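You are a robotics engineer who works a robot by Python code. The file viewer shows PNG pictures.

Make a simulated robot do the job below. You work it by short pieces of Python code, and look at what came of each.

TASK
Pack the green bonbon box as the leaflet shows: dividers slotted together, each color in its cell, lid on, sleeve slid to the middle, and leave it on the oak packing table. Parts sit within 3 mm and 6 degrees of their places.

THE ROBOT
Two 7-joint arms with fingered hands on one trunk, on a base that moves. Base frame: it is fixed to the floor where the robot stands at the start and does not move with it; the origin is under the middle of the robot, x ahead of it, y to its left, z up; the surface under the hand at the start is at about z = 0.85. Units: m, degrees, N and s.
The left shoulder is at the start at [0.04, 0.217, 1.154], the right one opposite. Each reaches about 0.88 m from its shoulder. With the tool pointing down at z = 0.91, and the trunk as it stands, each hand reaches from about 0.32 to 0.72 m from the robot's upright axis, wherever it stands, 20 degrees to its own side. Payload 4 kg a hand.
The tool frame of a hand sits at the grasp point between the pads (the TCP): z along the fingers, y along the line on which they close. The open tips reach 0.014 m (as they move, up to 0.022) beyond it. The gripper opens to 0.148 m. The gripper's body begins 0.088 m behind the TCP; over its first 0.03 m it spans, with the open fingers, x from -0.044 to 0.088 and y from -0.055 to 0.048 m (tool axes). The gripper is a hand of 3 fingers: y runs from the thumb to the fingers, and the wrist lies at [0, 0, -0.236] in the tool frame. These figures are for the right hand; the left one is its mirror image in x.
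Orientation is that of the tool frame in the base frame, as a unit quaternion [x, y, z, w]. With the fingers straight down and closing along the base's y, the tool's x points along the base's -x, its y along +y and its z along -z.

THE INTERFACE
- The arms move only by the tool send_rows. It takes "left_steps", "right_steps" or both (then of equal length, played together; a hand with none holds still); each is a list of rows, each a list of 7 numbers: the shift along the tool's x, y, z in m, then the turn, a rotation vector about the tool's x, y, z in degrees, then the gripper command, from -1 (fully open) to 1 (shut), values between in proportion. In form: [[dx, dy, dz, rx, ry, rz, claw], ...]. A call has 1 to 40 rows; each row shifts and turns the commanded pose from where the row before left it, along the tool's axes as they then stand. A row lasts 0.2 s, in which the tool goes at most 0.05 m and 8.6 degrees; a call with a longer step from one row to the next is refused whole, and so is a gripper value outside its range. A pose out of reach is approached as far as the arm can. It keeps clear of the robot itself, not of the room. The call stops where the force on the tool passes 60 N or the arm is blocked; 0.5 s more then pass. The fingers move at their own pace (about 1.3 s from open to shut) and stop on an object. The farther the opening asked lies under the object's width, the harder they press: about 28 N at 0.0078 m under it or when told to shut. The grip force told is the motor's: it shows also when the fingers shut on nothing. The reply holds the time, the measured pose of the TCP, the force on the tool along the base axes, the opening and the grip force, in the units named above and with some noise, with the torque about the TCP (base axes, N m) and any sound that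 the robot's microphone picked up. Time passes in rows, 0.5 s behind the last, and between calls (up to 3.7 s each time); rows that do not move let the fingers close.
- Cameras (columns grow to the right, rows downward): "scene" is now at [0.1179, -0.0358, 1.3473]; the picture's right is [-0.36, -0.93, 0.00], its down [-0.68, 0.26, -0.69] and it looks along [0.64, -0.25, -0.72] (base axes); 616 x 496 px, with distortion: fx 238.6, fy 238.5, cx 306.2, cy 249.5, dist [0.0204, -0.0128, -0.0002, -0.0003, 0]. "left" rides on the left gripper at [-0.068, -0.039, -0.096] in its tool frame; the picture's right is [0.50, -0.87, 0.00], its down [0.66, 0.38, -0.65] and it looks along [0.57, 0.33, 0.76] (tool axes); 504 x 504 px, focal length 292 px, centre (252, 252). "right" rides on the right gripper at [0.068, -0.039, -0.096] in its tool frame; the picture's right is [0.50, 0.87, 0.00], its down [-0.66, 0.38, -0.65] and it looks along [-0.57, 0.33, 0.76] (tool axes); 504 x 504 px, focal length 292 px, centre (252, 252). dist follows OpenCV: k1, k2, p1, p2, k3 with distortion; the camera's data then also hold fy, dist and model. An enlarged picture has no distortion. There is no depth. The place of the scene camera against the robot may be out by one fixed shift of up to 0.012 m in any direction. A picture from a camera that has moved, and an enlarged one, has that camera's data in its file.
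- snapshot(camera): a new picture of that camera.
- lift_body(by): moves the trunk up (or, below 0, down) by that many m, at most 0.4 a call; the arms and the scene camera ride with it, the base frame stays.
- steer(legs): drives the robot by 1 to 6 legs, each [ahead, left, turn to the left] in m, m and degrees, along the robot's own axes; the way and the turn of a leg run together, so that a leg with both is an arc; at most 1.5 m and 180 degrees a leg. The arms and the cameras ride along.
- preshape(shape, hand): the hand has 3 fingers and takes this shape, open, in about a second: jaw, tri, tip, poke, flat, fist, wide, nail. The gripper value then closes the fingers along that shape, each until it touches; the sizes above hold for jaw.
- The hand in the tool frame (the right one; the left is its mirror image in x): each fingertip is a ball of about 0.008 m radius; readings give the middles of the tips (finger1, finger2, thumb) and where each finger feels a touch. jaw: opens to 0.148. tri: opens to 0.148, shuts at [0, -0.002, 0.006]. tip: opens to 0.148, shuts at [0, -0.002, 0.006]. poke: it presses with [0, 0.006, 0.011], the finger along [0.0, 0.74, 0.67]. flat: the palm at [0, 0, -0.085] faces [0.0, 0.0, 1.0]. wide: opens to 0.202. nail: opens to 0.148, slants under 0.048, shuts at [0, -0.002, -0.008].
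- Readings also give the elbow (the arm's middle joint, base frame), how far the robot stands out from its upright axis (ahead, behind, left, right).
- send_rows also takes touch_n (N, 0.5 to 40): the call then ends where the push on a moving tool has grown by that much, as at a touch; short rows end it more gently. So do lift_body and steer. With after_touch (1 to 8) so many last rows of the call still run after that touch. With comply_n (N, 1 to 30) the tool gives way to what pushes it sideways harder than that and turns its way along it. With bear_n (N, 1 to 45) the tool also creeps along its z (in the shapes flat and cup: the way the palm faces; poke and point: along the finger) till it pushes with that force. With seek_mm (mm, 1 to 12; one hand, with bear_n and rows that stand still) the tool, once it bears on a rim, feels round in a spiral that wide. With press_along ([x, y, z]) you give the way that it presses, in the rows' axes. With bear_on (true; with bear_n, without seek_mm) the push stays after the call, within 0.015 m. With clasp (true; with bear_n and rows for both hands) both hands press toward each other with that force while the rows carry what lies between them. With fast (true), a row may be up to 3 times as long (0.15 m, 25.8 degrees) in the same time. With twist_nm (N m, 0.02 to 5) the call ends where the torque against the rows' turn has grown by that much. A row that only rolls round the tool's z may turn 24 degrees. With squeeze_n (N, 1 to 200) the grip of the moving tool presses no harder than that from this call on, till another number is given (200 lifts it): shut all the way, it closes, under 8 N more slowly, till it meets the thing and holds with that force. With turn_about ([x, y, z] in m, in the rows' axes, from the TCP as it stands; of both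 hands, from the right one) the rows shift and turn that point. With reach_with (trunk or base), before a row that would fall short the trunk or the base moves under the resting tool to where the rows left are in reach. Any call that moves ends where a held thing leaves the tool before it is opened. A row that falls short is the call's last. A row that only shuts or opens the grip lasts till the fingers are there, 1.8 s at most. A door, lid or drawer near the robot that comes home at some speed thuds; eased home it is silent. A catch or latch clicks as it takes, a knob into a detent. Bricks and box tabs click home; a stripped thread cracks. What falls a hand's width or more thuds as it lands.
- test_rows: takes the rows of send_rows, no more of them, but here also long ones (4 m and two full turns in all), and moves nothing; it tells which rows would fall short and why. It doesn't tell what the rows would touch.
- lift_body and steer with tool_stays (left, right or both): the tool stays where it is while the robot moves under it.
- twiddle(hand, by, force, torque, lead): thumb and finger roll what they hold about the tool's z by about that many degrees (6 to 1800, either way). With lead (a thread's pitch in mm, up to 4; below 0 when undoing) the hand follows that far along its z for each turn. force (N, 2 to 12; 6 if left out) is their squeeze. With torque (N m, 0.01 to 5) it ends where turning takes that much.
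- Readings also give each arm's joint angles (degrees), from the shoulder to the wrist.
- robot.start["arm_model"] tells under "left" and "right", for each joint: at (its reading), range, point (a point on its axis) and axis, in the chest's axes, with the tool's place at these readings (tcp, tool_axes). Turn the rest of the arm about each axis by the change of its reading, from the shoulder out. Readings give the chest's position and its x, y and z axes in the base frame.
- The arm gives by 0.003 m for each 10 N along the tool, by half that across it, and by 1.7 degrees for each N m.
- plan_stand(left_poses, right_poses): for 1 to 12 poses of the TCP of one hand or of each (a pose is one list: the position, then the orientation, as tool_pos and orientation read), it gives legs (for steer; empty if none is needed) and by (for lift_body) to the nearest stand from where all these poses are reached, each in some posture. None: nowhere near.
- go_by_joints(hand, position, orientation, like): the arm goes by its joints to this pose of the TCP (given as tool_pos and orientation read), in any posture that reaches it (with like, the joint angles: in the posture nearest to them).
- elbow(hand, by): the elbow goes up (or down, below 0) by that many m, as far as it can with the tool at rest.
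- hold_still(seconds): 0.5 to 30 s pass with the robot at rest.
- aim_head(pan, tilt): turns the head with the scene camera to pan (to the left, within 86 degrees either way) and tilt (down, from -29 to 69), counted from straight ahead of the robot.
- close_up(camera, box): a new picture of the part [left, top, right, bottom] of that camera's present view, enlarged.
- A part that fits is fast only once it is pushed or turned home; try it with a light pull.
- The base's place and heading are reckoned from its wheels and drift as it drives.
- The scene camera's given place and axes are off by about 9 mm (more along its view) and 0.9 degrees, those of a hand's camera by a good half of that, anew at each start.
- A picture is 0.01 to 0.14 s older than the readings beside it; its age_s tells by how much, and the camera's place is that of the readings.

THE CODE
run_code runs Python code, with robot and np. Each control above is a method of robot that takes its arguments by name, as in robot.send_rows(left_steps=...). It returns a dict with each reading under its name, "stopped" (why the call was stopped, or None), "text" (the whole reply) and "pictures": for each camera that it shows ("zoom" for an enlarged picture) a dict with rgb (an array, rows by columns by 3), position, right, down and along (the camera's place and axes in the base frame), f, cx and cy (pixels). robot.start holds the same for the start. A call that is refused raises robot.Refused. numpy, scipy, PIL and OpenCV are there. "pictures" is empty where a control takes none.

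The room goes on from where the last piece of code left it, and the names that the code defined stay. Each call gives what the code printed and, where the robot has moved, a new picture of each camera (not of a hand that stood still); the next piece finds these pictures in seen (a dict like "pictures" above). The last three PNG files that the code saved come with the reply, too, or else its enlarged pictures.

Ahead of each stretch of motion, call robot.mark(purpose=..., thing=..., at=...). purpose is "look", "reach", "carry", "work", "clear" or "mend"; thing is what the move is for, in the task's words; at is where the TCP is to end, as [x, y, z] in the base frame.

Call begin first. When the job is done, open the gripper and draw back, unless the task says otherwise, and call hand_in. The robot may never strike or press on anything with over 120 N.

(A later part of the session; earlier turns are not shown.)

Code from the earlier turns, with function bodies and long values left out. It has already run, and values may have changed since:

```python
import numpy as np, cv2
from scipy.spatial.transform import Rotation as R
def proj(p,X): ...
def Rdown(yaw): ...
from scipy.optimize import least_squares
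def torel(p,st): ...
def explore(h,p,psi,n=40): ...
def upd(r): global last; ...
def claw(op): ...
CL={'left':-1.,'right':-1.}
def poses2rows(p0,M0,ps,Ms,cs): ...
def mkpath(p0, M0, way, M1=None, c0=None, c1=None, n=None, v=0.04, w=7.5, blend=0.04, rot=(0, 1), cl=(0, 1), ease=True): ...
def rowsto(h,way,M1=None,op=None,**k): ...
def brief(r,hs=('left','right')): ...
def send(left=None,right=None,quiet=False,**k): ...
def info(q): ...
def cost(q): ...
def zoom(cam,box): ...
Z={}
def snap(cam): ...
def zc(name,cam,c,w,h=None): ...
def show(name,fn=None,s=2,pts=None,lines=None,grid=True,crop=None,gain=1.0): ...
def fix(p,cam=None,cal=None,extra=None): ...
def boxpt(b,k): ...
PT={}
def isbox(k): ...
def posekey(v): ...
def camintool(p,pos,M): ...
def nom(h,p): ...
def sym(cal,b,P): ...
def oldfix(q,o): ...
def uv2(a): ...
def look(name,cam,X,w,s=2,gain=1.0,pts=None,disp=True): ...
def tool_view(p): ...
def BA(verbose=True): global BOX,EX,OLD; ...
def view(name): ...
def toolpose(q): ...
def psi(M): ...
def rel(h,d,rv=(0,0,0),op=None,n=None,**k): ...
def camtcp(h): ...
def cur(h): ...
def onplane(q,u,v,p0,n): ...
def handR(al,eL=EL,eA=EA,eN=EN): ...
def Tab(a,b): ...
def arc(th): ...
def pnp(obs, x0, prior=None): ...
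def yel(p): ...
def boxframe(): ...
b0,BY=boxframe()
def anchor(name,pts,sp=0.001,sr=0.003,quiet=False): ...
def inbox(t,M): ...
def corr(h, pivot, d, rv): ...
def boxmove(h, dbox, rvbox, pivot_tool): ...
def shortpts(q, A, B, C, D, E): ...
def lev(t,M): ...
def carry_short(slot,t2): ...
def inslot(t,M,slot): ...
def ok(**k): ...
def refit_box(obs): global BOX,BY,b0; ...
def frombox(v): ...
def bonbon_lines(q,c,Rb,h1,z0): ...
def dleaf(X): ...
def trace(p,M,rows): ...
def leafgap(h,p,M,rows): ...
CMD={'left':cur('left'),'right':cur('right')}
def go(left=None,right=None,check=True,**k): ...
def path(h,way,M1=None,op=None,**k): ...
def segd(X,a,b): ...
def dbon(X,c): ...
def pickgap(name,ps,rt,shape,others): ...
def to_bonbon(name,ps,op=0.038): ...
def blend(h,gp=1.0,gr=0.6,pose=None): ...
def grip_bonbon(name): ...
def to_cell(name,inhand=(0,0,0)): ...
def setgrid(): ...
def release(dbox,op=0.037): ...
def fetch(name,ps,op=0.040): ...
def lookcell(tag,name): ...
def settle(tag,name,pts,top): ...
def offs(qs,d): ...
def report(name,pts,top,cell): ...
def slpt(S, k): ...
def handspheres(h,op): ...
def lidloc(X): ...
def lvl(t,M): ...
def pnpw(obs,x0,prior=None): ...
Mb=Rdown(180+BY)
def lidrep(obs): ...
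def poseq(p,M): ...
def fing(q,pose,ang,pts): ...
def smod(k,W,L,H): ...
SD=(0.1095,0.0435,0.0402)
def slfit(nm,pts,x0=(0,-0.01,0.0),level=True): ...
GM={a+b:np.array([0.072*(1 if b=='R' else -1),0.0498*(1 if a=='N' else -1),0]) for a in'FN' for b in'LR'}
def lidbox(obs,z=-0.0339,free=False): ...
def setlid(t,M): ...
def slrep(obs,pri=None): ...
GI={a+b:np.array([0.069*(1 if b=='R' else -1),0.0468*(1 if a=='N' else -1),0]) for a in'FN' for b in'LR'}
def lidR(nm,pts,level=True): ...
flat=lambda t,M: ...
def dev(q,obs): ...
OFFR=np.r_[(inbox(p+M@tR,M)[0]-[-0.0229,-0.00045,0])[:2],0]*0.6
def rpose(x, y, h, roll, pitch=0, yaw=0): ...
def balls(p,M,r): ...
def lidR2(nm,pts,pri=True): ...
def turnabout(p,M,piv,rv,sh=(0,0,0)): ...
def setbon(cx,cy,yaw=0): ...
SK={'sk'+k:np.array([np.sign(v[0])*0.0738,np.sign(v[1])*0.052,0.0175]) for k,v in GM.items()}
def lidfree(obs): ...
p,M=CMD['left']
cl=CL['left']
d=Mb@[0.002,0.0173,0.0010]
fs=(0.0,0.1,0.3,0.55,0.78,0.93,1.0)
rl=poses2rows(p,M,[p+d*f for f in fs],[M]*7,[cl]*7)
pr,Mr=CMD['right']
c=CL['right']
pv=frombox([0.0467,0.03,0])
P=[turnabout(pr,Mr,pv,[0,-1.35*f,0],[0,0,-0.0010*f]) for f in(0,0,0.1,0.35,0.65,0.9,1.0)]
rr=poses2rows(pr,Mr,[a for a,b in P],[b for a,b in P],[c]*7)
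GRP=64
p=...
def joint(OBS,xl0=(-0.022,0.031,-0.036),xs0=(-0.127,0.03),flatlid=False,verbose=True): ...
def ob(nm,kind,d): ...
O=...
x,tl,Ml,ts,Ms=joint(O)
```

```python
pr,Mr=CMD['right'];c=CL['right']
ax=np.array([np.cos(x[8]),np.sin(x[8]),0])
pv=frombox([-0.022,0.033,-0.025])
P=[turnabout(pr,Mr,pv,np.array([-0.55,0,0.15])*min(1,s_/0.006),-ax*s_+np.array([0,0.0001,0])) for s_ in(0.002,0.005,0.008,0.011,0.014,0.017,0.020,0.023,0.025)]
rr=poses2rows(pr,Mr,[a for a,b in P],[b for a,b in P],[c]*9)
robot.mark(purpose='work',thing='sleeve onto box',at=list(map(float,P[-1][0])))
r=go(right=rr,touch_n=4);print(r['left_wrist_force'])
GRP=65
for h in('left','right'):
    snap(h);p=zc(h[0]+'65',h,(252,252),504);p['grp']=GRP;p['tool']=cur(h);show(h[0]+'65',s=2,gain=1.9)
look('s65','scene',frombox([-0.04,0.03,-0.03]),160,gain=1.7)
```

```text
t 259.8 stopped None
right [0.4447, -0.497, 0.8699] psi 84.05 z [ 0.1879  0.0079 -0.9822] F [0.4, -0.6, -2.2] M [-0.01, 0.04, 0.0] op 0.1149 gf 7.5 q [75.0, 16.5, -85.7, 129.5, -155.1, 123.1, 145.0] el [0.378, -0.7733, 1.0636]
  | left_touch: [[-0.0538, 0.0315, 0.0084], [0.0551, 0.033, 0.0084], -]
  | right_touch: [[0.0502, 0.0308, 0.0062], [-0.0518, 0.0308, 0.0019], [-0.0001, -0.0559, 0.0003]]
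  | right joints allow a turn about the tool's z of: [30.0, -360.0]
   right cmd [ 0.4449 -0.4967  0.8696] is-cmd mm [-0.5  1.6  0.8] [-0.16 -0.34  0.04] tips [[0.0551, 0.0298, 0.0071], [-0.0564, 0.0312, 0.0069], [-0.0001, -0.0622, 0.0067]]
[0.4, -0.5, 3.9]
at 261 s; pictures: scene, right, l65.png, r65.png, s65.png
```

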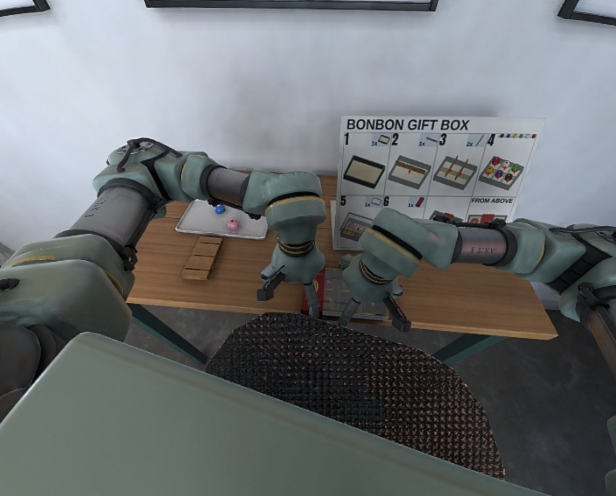

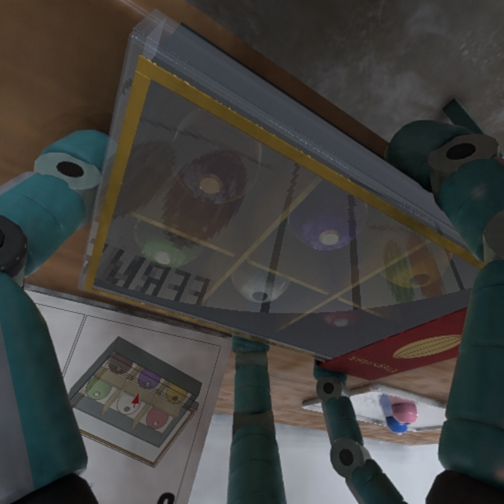

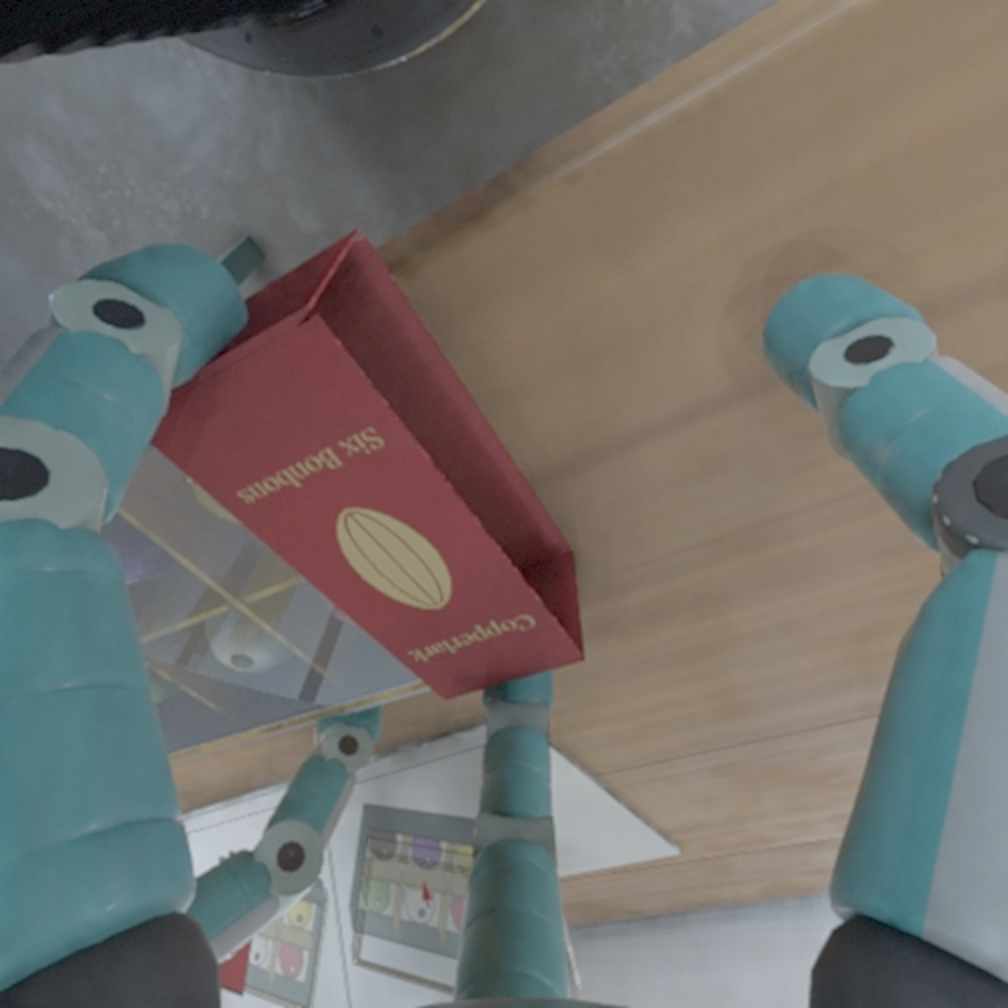

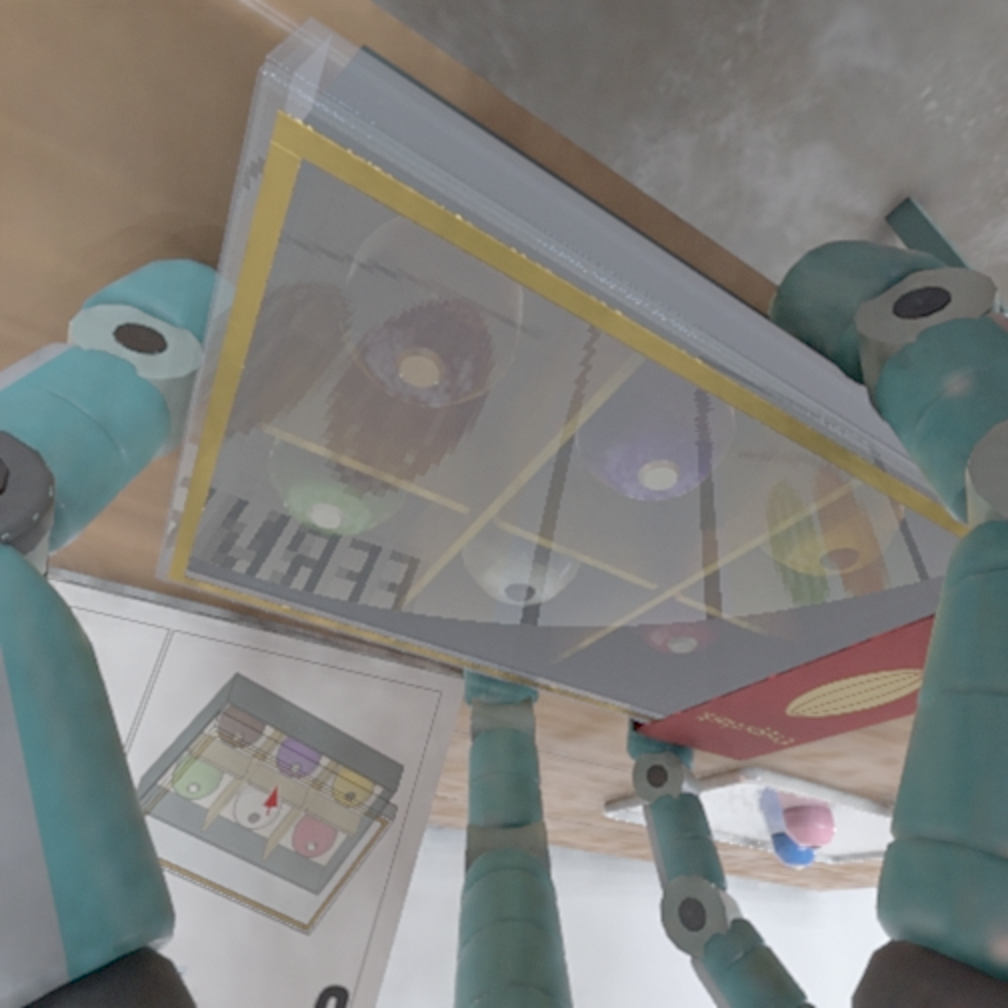

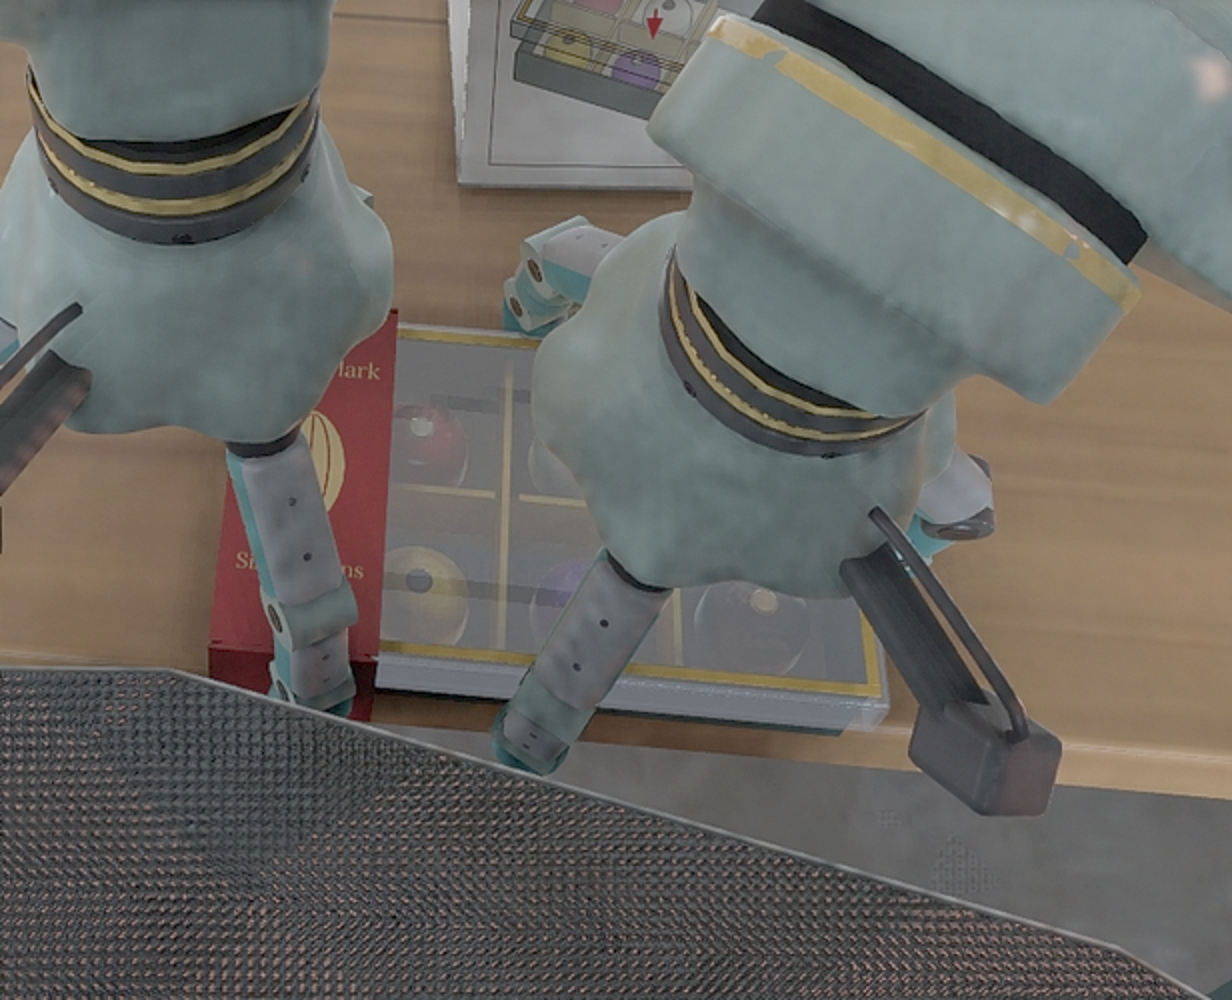

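```python
import inspect
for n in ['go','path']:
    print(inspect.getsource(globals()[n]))
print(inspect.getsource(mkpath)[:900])
look('s66','scene',frombox([-0.06,0.03,-0.03]),160)
for c in ('left','right'):
    p=snap(c);p['cam']=c;Z[c[0]+'66']=p;show(c[0]+'66',s=2)
```

```text
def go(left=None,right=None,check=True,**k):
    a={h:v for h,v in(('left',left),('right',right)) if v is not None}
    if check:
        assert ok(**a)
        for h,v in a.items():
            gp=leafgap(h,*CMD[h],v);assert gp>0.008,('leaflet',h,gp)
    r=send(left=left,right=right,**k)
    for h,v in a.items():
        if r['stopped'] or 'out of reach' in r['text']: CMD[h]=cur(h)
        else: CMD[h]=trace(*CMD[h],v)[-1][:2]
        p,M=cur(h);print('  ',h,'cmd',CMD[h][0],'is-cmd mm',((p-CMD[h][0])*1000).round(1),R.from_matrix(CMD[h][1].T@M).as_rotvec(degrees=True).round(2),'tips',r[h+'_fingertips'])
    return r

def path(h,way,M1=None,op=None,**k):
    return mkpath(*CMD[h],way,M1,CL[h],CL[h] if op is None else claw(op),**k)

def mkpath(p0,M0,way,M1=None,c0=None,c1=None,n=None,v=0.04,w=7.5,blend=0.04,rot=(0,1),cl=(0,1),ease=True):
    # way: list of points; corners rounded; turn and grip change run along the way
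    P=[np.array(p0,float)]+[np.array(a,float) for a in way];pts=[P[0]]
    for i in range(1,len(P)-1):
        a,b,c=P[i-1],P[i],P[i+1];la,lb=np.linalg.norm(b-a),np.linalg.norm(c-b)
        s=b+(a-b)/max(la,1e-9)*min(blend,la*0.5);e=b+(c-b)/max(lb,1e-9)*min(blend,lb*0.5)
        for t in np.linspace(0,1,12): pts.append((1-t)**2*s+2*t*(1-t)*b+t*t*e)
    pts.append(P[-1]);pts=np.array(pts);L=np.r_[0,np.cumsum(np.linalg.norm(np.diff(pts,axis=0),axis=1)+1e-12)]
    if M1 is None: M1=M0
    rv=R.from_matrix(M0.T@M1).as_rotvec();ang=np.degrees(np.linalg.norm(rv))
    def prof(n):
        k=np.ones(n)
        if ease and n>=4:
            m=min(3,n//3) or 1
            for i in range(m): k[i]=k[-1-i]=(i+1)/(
at 264 s; pictures: s66.png, l66.png, r66.png
```

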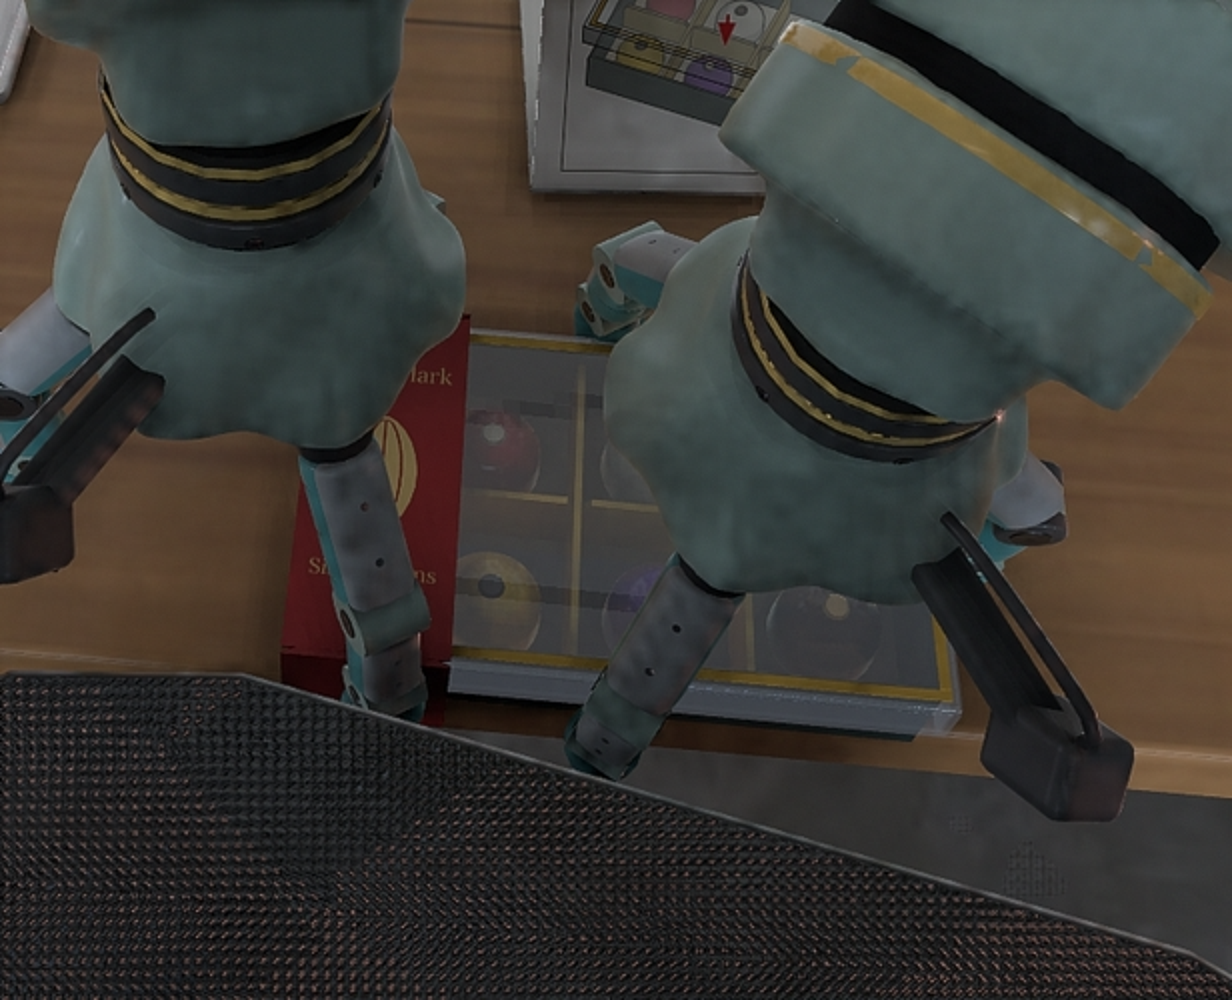

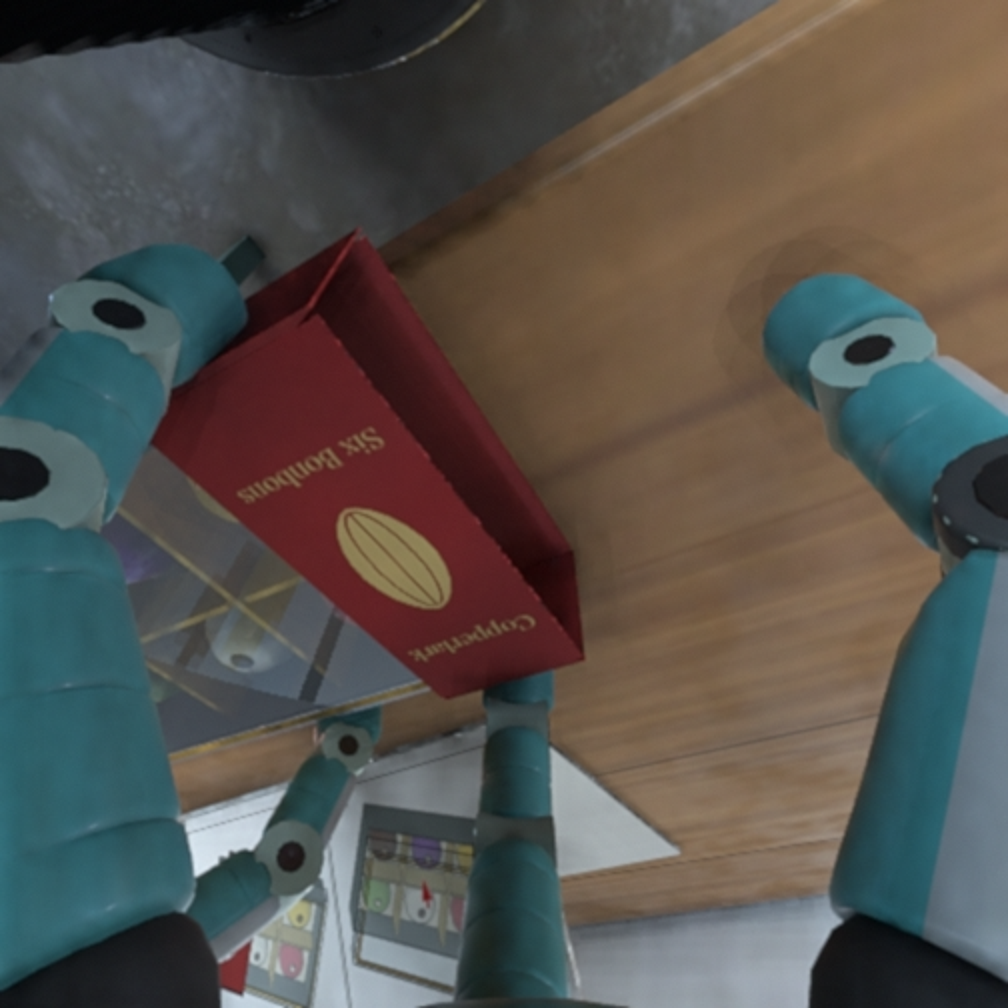

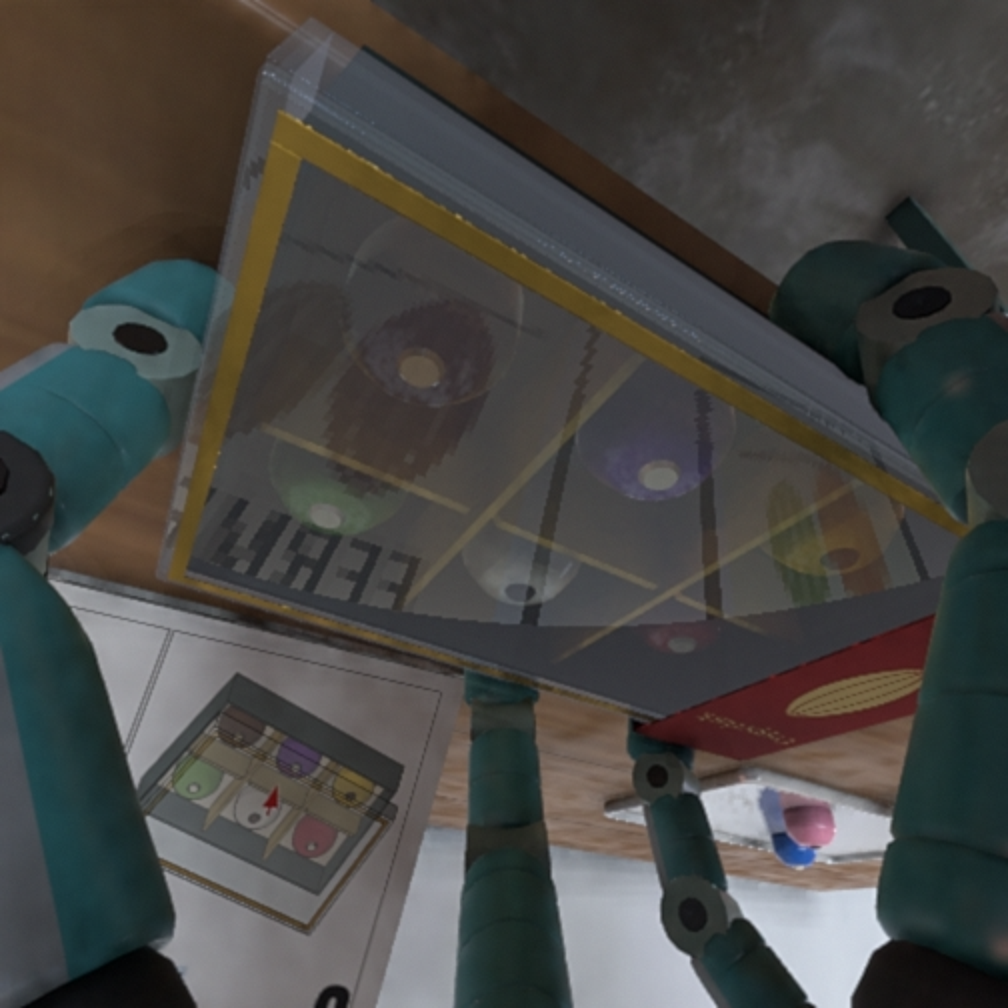

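```python
p,M=CMD['right'];print('now',balls(p,M,0.0648),inbox(p,M)[0]*1000,OFFR)
piv=frombox([-0.108,0.033,-0.0024])
pA,MA=turnabout(p,M,piv,[0,-1.0,0])
print('A',balls(pA,MA,0.0648),balls(pA,MA,0.077))
def rax(xa,y,h,yaw=0.7): return rpose(xa-0.03315,y,h,0,0,yaw)
pB,MB=rax(0.074,0.034,0.025);print('B',balls(pB,MB,0.077),balls(pB,MB,0.052))
print('leaflet corner',inbox(np.array([0.577,-0.456,0.8508]),np.eye(3))[0]*1000)
```

```text
now [array([-62.3,  83.6,  -3.6]), array([-61.5, -26.8, -23.7]), array([ 35.3,  28.7, -11.4])] [-29.8103  29.6432 -18.7863] [-0.0005  0.0001  0.    ]
A [array([-62.2,  83.6,  -2.8]), array([-61.1, -26.8, -22.9]), array([35.4, 28.7, -8.9])] [array([-68.5,  94. ,  -1.2]), array([-67.1, -37.2, -25. ]), array([47.6, 28.7, -8.4])]
B [array([ 34.2, 100.2, -25.5]), array([ 35.8, -33.1, -25.5]), array([150.5,  34.9, -25.5])] [array([ 46.9,  78.7, -25.5]), array([ 48. , -11.3, -25.5]), array([125.5,  34.6, -25.5])]
leaflet corner [-83.8848 -97.5667   0.0106]
at 264 s; pictures: none, as the robot has not moved
```

```python
p,M=CMD['right']
pA,MA=turnabout(p,M,piv,[0,-0.6,0])
rows=poses2rows(p,M,[pA,pA],[MA,MA],[CL['right'],claw(0.138)])
pB,MB=rax(0.072,0.0338,0.025)
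mid=pA+Mb@np.array([0.03,0.002,-0.009])
r2=mkpath(pA,MA,[mid,pB],MB,claw(0.138),claw(0.138),v=0.022,w=4,rot=(0,0.7))
rows+=r2+[[0,0,0,0,0,0,claw(0.088)]]
for a,B,op in trace(p,M,rows): print(balls(a,B,op/2+0.008))
L=[[0,0,-0.0006,0,0,0,CL['left']]]+[[0,0,0,0,0,0,CL['left']]]*(len(rows)-1)
print(ok(left=L,right=rows),len(rows))
```

```text
[array([-61.3,  82.1,  -3.4]), array([-60.4, -25.3, -22.9]), array([33.6, 28.7, -9.9])]
[array([-68.4,  94. ,  -1.5]), array([-67.3, -37.2, -25.3]), array([47.6, 28.7, -9.4])]
[array([-61.9,  94.7,  -4.4]), array([-60.7, -36.9, -26. ]), array([ 54.1,  29.3, -11.6])]
[array([-48.9,  96. , -10.1]), array([-47.6, -36.3, -27.2]), array([ 67.2,  30.6, -15.8])]
[array([-28.8,  97.5, -16.4]), array([-27.4, -35.5, -26.7]), array([ 87.4,  32. , -19.9])]
[array([ -8.5,  98.6, -21.3]), array([ -7. , -34.7, -24.8]), array([107.8,  33.2, -22.5])]
[array([ 11.8,  99.4, -24.2]), array([ 13.5, -34. , -24.2]), array([128.1,  34.1, -24.2])]
[array([ 25.4,  99.8, -25.1]), array([ 27. , -33.6, -25.1]), array([141.7,  34.5, -25.1])]
[array([ 32.2, 100. , -25.5]), array([ 33.8, -33.3, -25.5]), array([148.5,  34.7, -25.5])]
[array([ 44.9,  78.5, -25.5]), array([ 46. , -11.5, -25.5]), array([123.5,  34.4, -25.5])]
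True 10
at 266 s; pictures: scene
```

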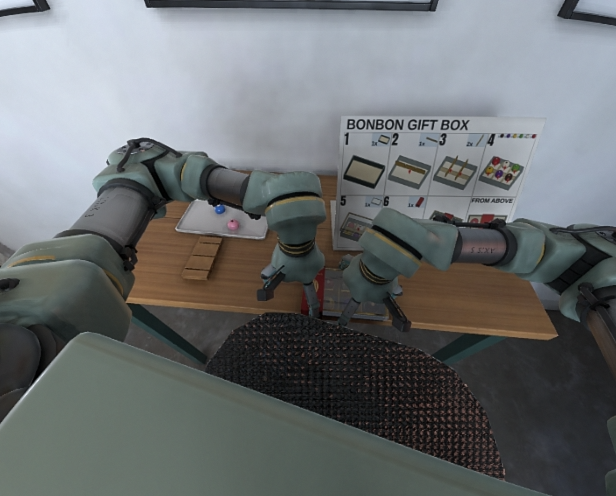

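```python
robot.mark(purpose="reach",thing="right end of the bonbon box, to push it through the sleeve",at=pB.tolist())
r=go(left=L,right=rows,squeeze_n=4)
GRP=66
look('s67','scene',frombox([-0.04,0.03,-0.03]),160)
for c in ('left','right'):
    p=snap(c);p['cam']=c;Z[c[0]+'67']=p;show(c[0]+'67',s=2)
```

```text
t 270.8 stopped None
left [0.4558, -0.3693, 0.8844] psi -95.50 z [ 0.0057 -0.0063 -1.    ] F [-0.2, 0.4, 1.6] M [-0.07, 0.0, 0.0] op 0.1274 gf 3.9 q [77.9, 33.1, -83.9, 136.7, -138.7, 119.6, 164.8] el [0.5693, -0.1129, 1.0929]
right [0.4308, -0.596, 0.8819] psi 83.23 z [ 0.0024  0.0059 -1.    ] F [0.5, 1.0, 0.1] M [0.01, 0.0, -0.04] op 0.0879 gf 0.1 q [76.3, 32.2, -80.8, 126.6, -140.2, 121.3, 129.4] el [0.3233, -0.8563, 1.085]
  | left_touch: [[-0.0536, 0.0328, 0.0067], [0.0563, 0.0329, 0.007], -]
  | left joints allow a turn about the tool's z of: [360.0, -30.0]
  | right joints allow a turn about the tool's z of: [60.0, -330.0]
   left cmd [ 0.4555 -0.368   0.8834] is-cmd mm [-0.4 -1.7 -0.1] [-0.34  0.3  -0.27] tips [[-0.0616, 0.0333, 0.0071], [0.0616, 0.0329, 0.0068], [-0.0004, -0.0691, 0.0075]]
   right cmd [ 0.4303 -0.5966  0.8823] is-cmd mm [0.3 0.8 1.1] [-0.3  -0.01  0.16] tips [[0.0447, 0.0257, 0.006], [-0.0445, 0.0261, 0.0056], [-0.0001, -0.0515, 0.0058]]
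at 272 s; pictures: scene, right, s67.png, l67.png, r67.png
```

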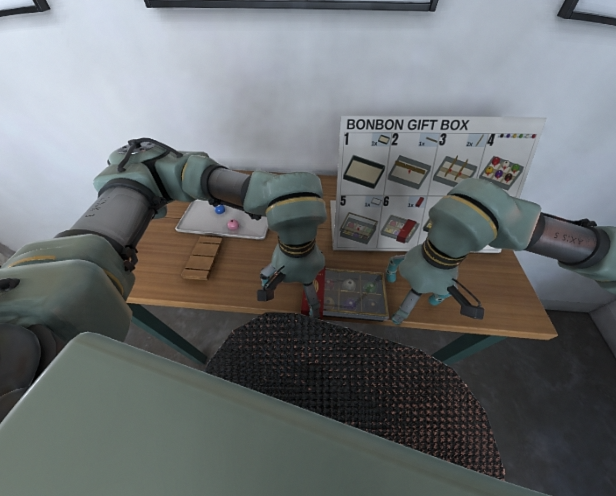

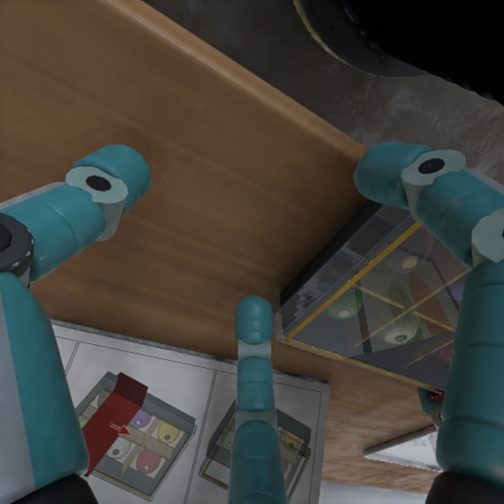

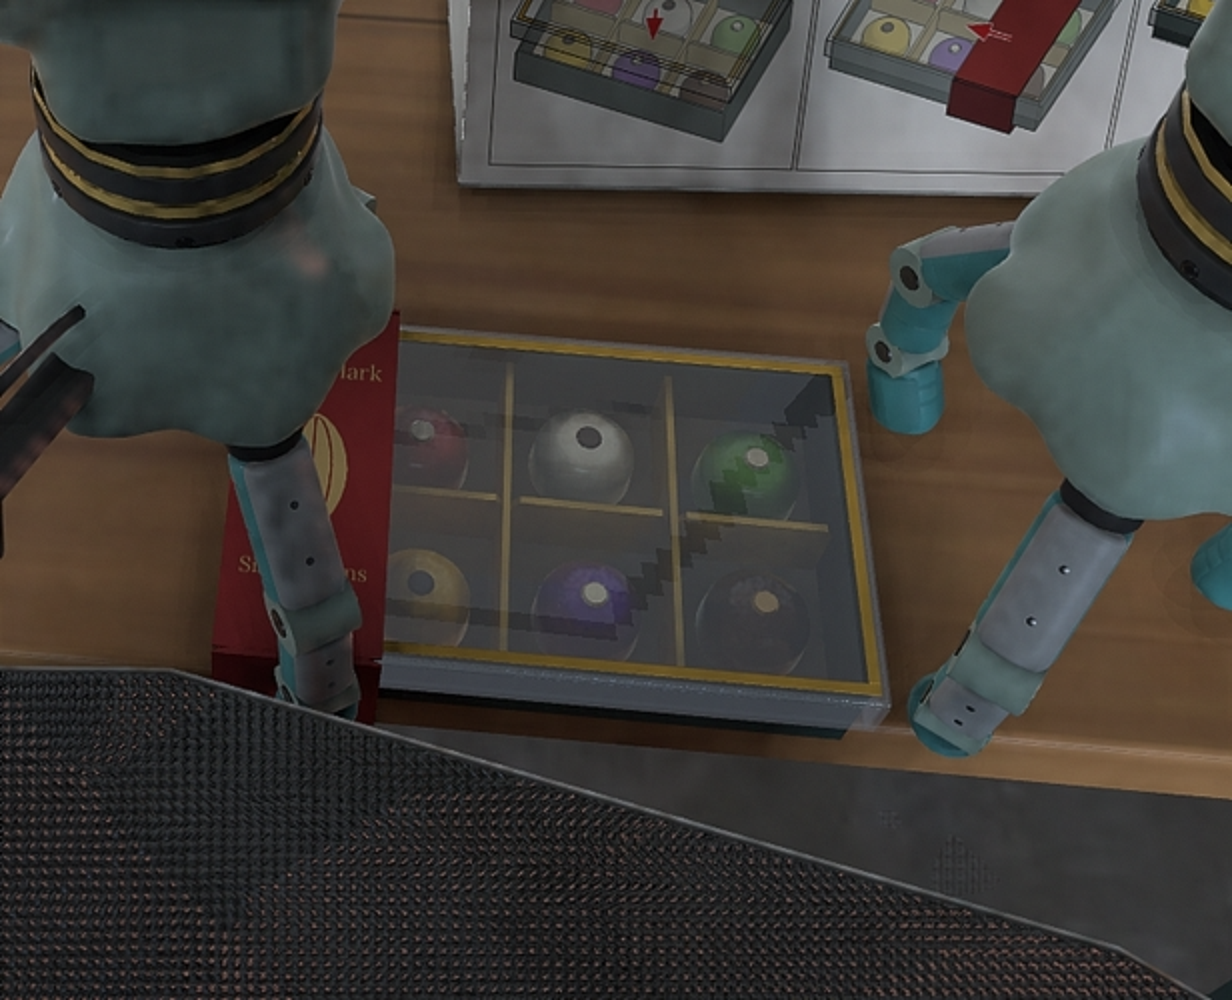

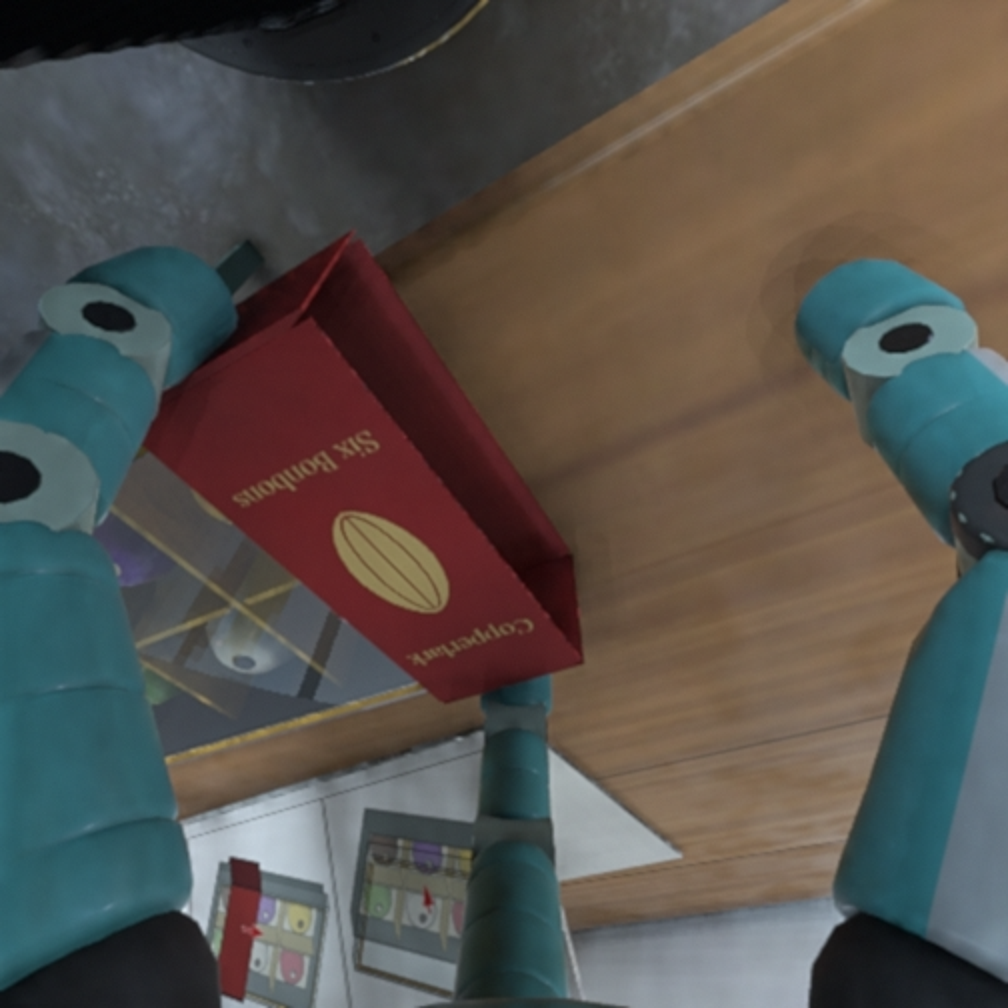

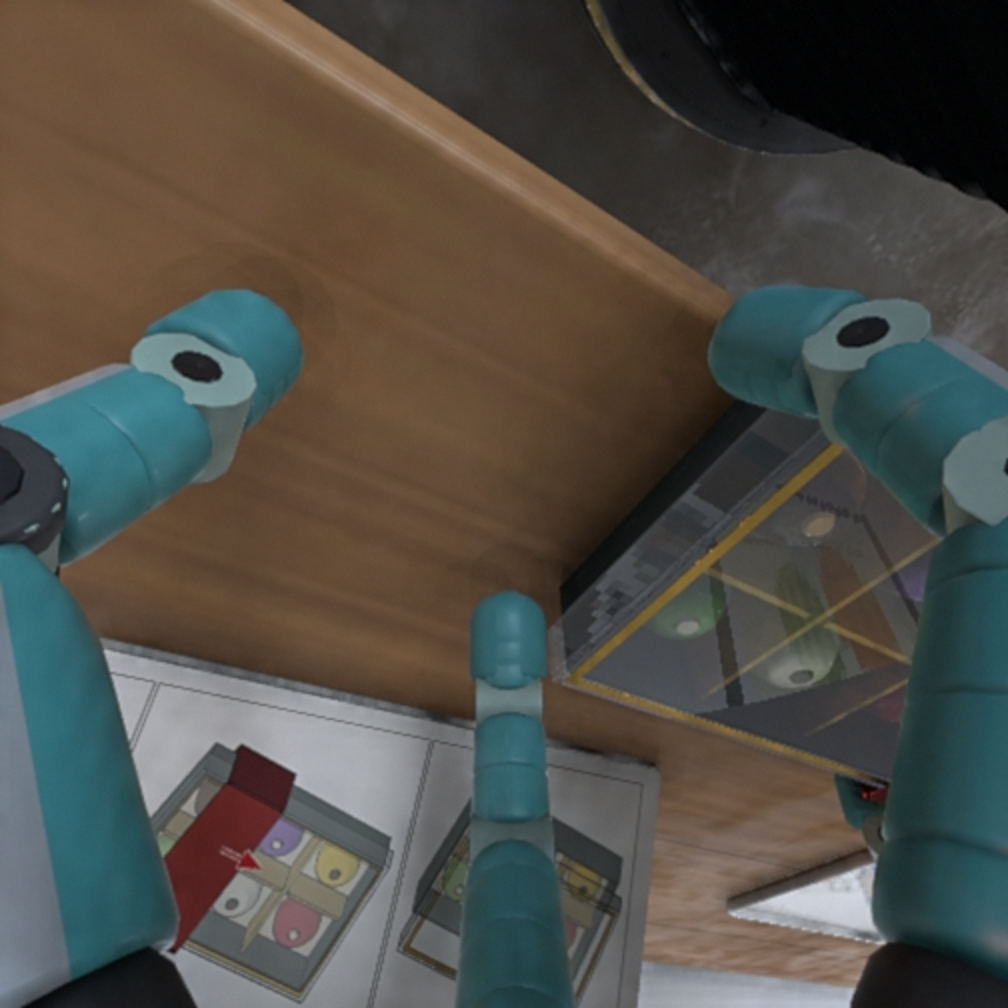

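```python
OBS=ob('s67','P',{'lf1':(458,186),'lf3':(489,164),'lf2':(724,142)})+ob('s67','L',{'FR':(843,366),'NR':(886,697)})+ob('s67','S',{'TNR':(399,311),'TNL':(383,660),'TFL':(212,650)})
q=anchor('s67',{'lf1':(458,186),'lf3':(489,164),'lf2':(724,142)})
dev(q,{'FR':(843,366,0.8508+0.0339),'NR':(886,697,0.8508+0.0339),'TNR':(399,311,0.8508+0.0402),'TNL':(383,660,0.8508+0.0402),'TFL':(212,650,0.8508+0.0402)})
p,M=CMD['right']
d=Mb@np.array([-np.cos(np.radians(0.7)),-np.sin(np.radians(0.7)),0])
rows=mkpath(p,M,[p+d*0.045,p+d*0.083+[0,0,0.002]],M,CL['right'],CL['right'],v=0.005)
print(len(rows),ok(right=rows))
```

```text
s67 extra [ 0.  -0.   0.3  0.4 -0.3  0.9] res [ 0.1 -1.   0.6  0.6 -0.6  0.4]
20 True
at 274 s; pictures: scene
```

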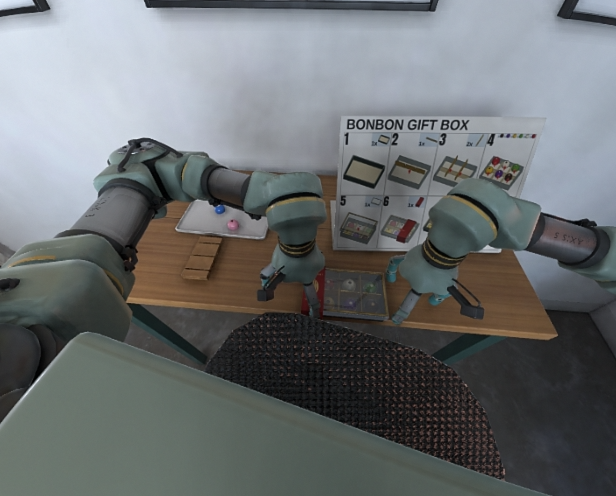

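```python
print(dev(q,{'FR':(843,366,0.8508+0.0339),'NR':(886,697,0.8508+0.0339),'TNR':(399,311,0.8508+0.0402),'TNL':(383,660,0.8508+0.0402),'TFL':(212,650,0.8508+0.0402)}))
_=joint(OBS,xl0=(-0.046,0.033,-0.034),flatlid=True)
print(balls(*CMD['right'],0.052))
```

```text
[('FR', array([ 25.1, -17.8, -33.9])), ('NR', array([ 24.8,  82.2, -33.9])), ('TNR', array([-103.7,  -22.1,  -40.2])), ('TNL', array([-104.1,   85.5,  -40.2])), ('TFL', array([-148. ,   86.5,  -40.2]))]
lid [-47.2  33.9 -36.4] [ 0.   -0.    0.15] sleeve [-125.4   32.2] 0.23 rms 0.93 max 2.1
lid corners in sleeve frame {'FL': [4.3, -50.5, -36.4], 'FR': [152.0, -50.7, -36.4], 'NL': [4.4, 53.5, -36.4], 'NR': [152.1, 53.3, -36.4]} centre [ 78.2   1.4 -36.4]
[array([ 44.9,  78.5, -25.5]), array([ 46. , -11.5, -25.5]), array([123.5,  34.4, -25.5])]
at 274 s; pictures: none, as the robot has not moved
```

```python
pe=trace(*CMD['right'],rows)[-1][0]
robot.mark(purpose="work",thing="slide the box through the sleeve till the sleeve is at its middle",at=pe.tolist())
r=go(right=rows,touch_n=3)
print(r['text'])
GRP=67
look('s68','scene',frombox([-0.09,0.03,-0.03]),160)
for c in ('left','right'):
    p=snap(c);p['cam']=c;Z[c[0]+'68']=p;show(c[0]+'68',s=2)
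```

```text
t 278.5 stopped None
right [0.4403, -0.513, 0.8836] psi 83.23 z [ 0.0024  0.0059 -1.    ] F [0.0, -1.2, 0.5] M [0.01, 0.0, -0.01] op 0.0886 gf 0.0 q [76.4, 18.1, -81.7, 122.6, -142.7, 124.5, 137.6] el [0.3773, -0.7832, 1.0779]
  | left_touch: [[-0.0542, 0.0332, 0.0073], [0.0559, 0.0331, 0.0072], -]
  | right_touch: [[0.0506, 0.0357, -0.0025], [-0.0495, 0.0367, -0.002], -]
  | right joints allow a turn about the tool's z of: [50.0, -340.0]
   right cmd [ 0.4399 -0.5141  0.8843] is-cmd mm [ 0.9  2.3 -1. ] [-0.26  0.04  0.11] tips [[0.0447, 0.0257, 0.006], [-0.0445, 0.0261, 0.0056], [-0.0001, -0.0515, 0.0058]]
t: 278.5
left_tool_pos: [0.4559, -0.3691, 0.8843]
left_orientation: [0.999, -0.048, 0.003, 0.003]
left_wrist_force: [0.6, 0.9, -0.4]
left_moment: [-0.05, 0.01, -0.04]
left_opening: 0.1274
left_gripper_force: 4.5
left_shape: jaw
left_fingertips: [[-0.0616, 0.0333, 0.0071], [0.0616, 0.0329, 0.0068], [-0.0004, -0.0691, 0.0075]]
left_touch: [[-0.0542, 0.0332, 0.0073], [0.0559, 0.0331, 0.0072], -]
left_joint angles: [77.9, 33.1, -83.9, 136.7, -138.7, 119.6, 164.8]
left_elbow: [0.5693, -0.1129, 1.0929]
right_tool_pos: [0.4403, -0.513, 0.8836]
right_orientation: [0.059, 0.998, 0.003, 0.001]
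right_wrist_force: [0.0, -1.2, 0.5]
right_moment: [0.01, 0.0, -0.01]
right_opening: 0.0886
right_gripper_force: 0.0
right_shape: jaw
right_fingertips: [[0.0447, 0.0257, 0.006], [-0.0445, 0.0261, 0.0056], [-0.0001, -0.0515, 0.0058]]
right_touch: [[0.0506, 0.0357, -0.0025], [-0.0495, 0.0367, -0.002], -]
right_joint angles: [76.4, 18.1, -81.7, 122.6, -142.7, 124.5, 137.6]
right_elbow: [0.3773, -0.7832, 1.0779]
right joints allow a turn about the tool's z of: [50.0, -340.0]
trunk travel left (down, up): [-0.327, 0.179]
robot x, y, heading: [0.1022, -0.3757, -18.2]
stands out: [0.459, 0.276, 0.456, 0.365]
chest position: [0.1101, -0.3757, 1.1552]
chest axes: [[0.9492, -0.3145, -0.0043], [0.3145, 0.9492, -0.0004], [0.0042, -0.0009, 1.0]]
head pan, tilt: [18.0, 52.0]
at 280 s; pictures: scene, right, s68.png, l68.png, r68.png
```

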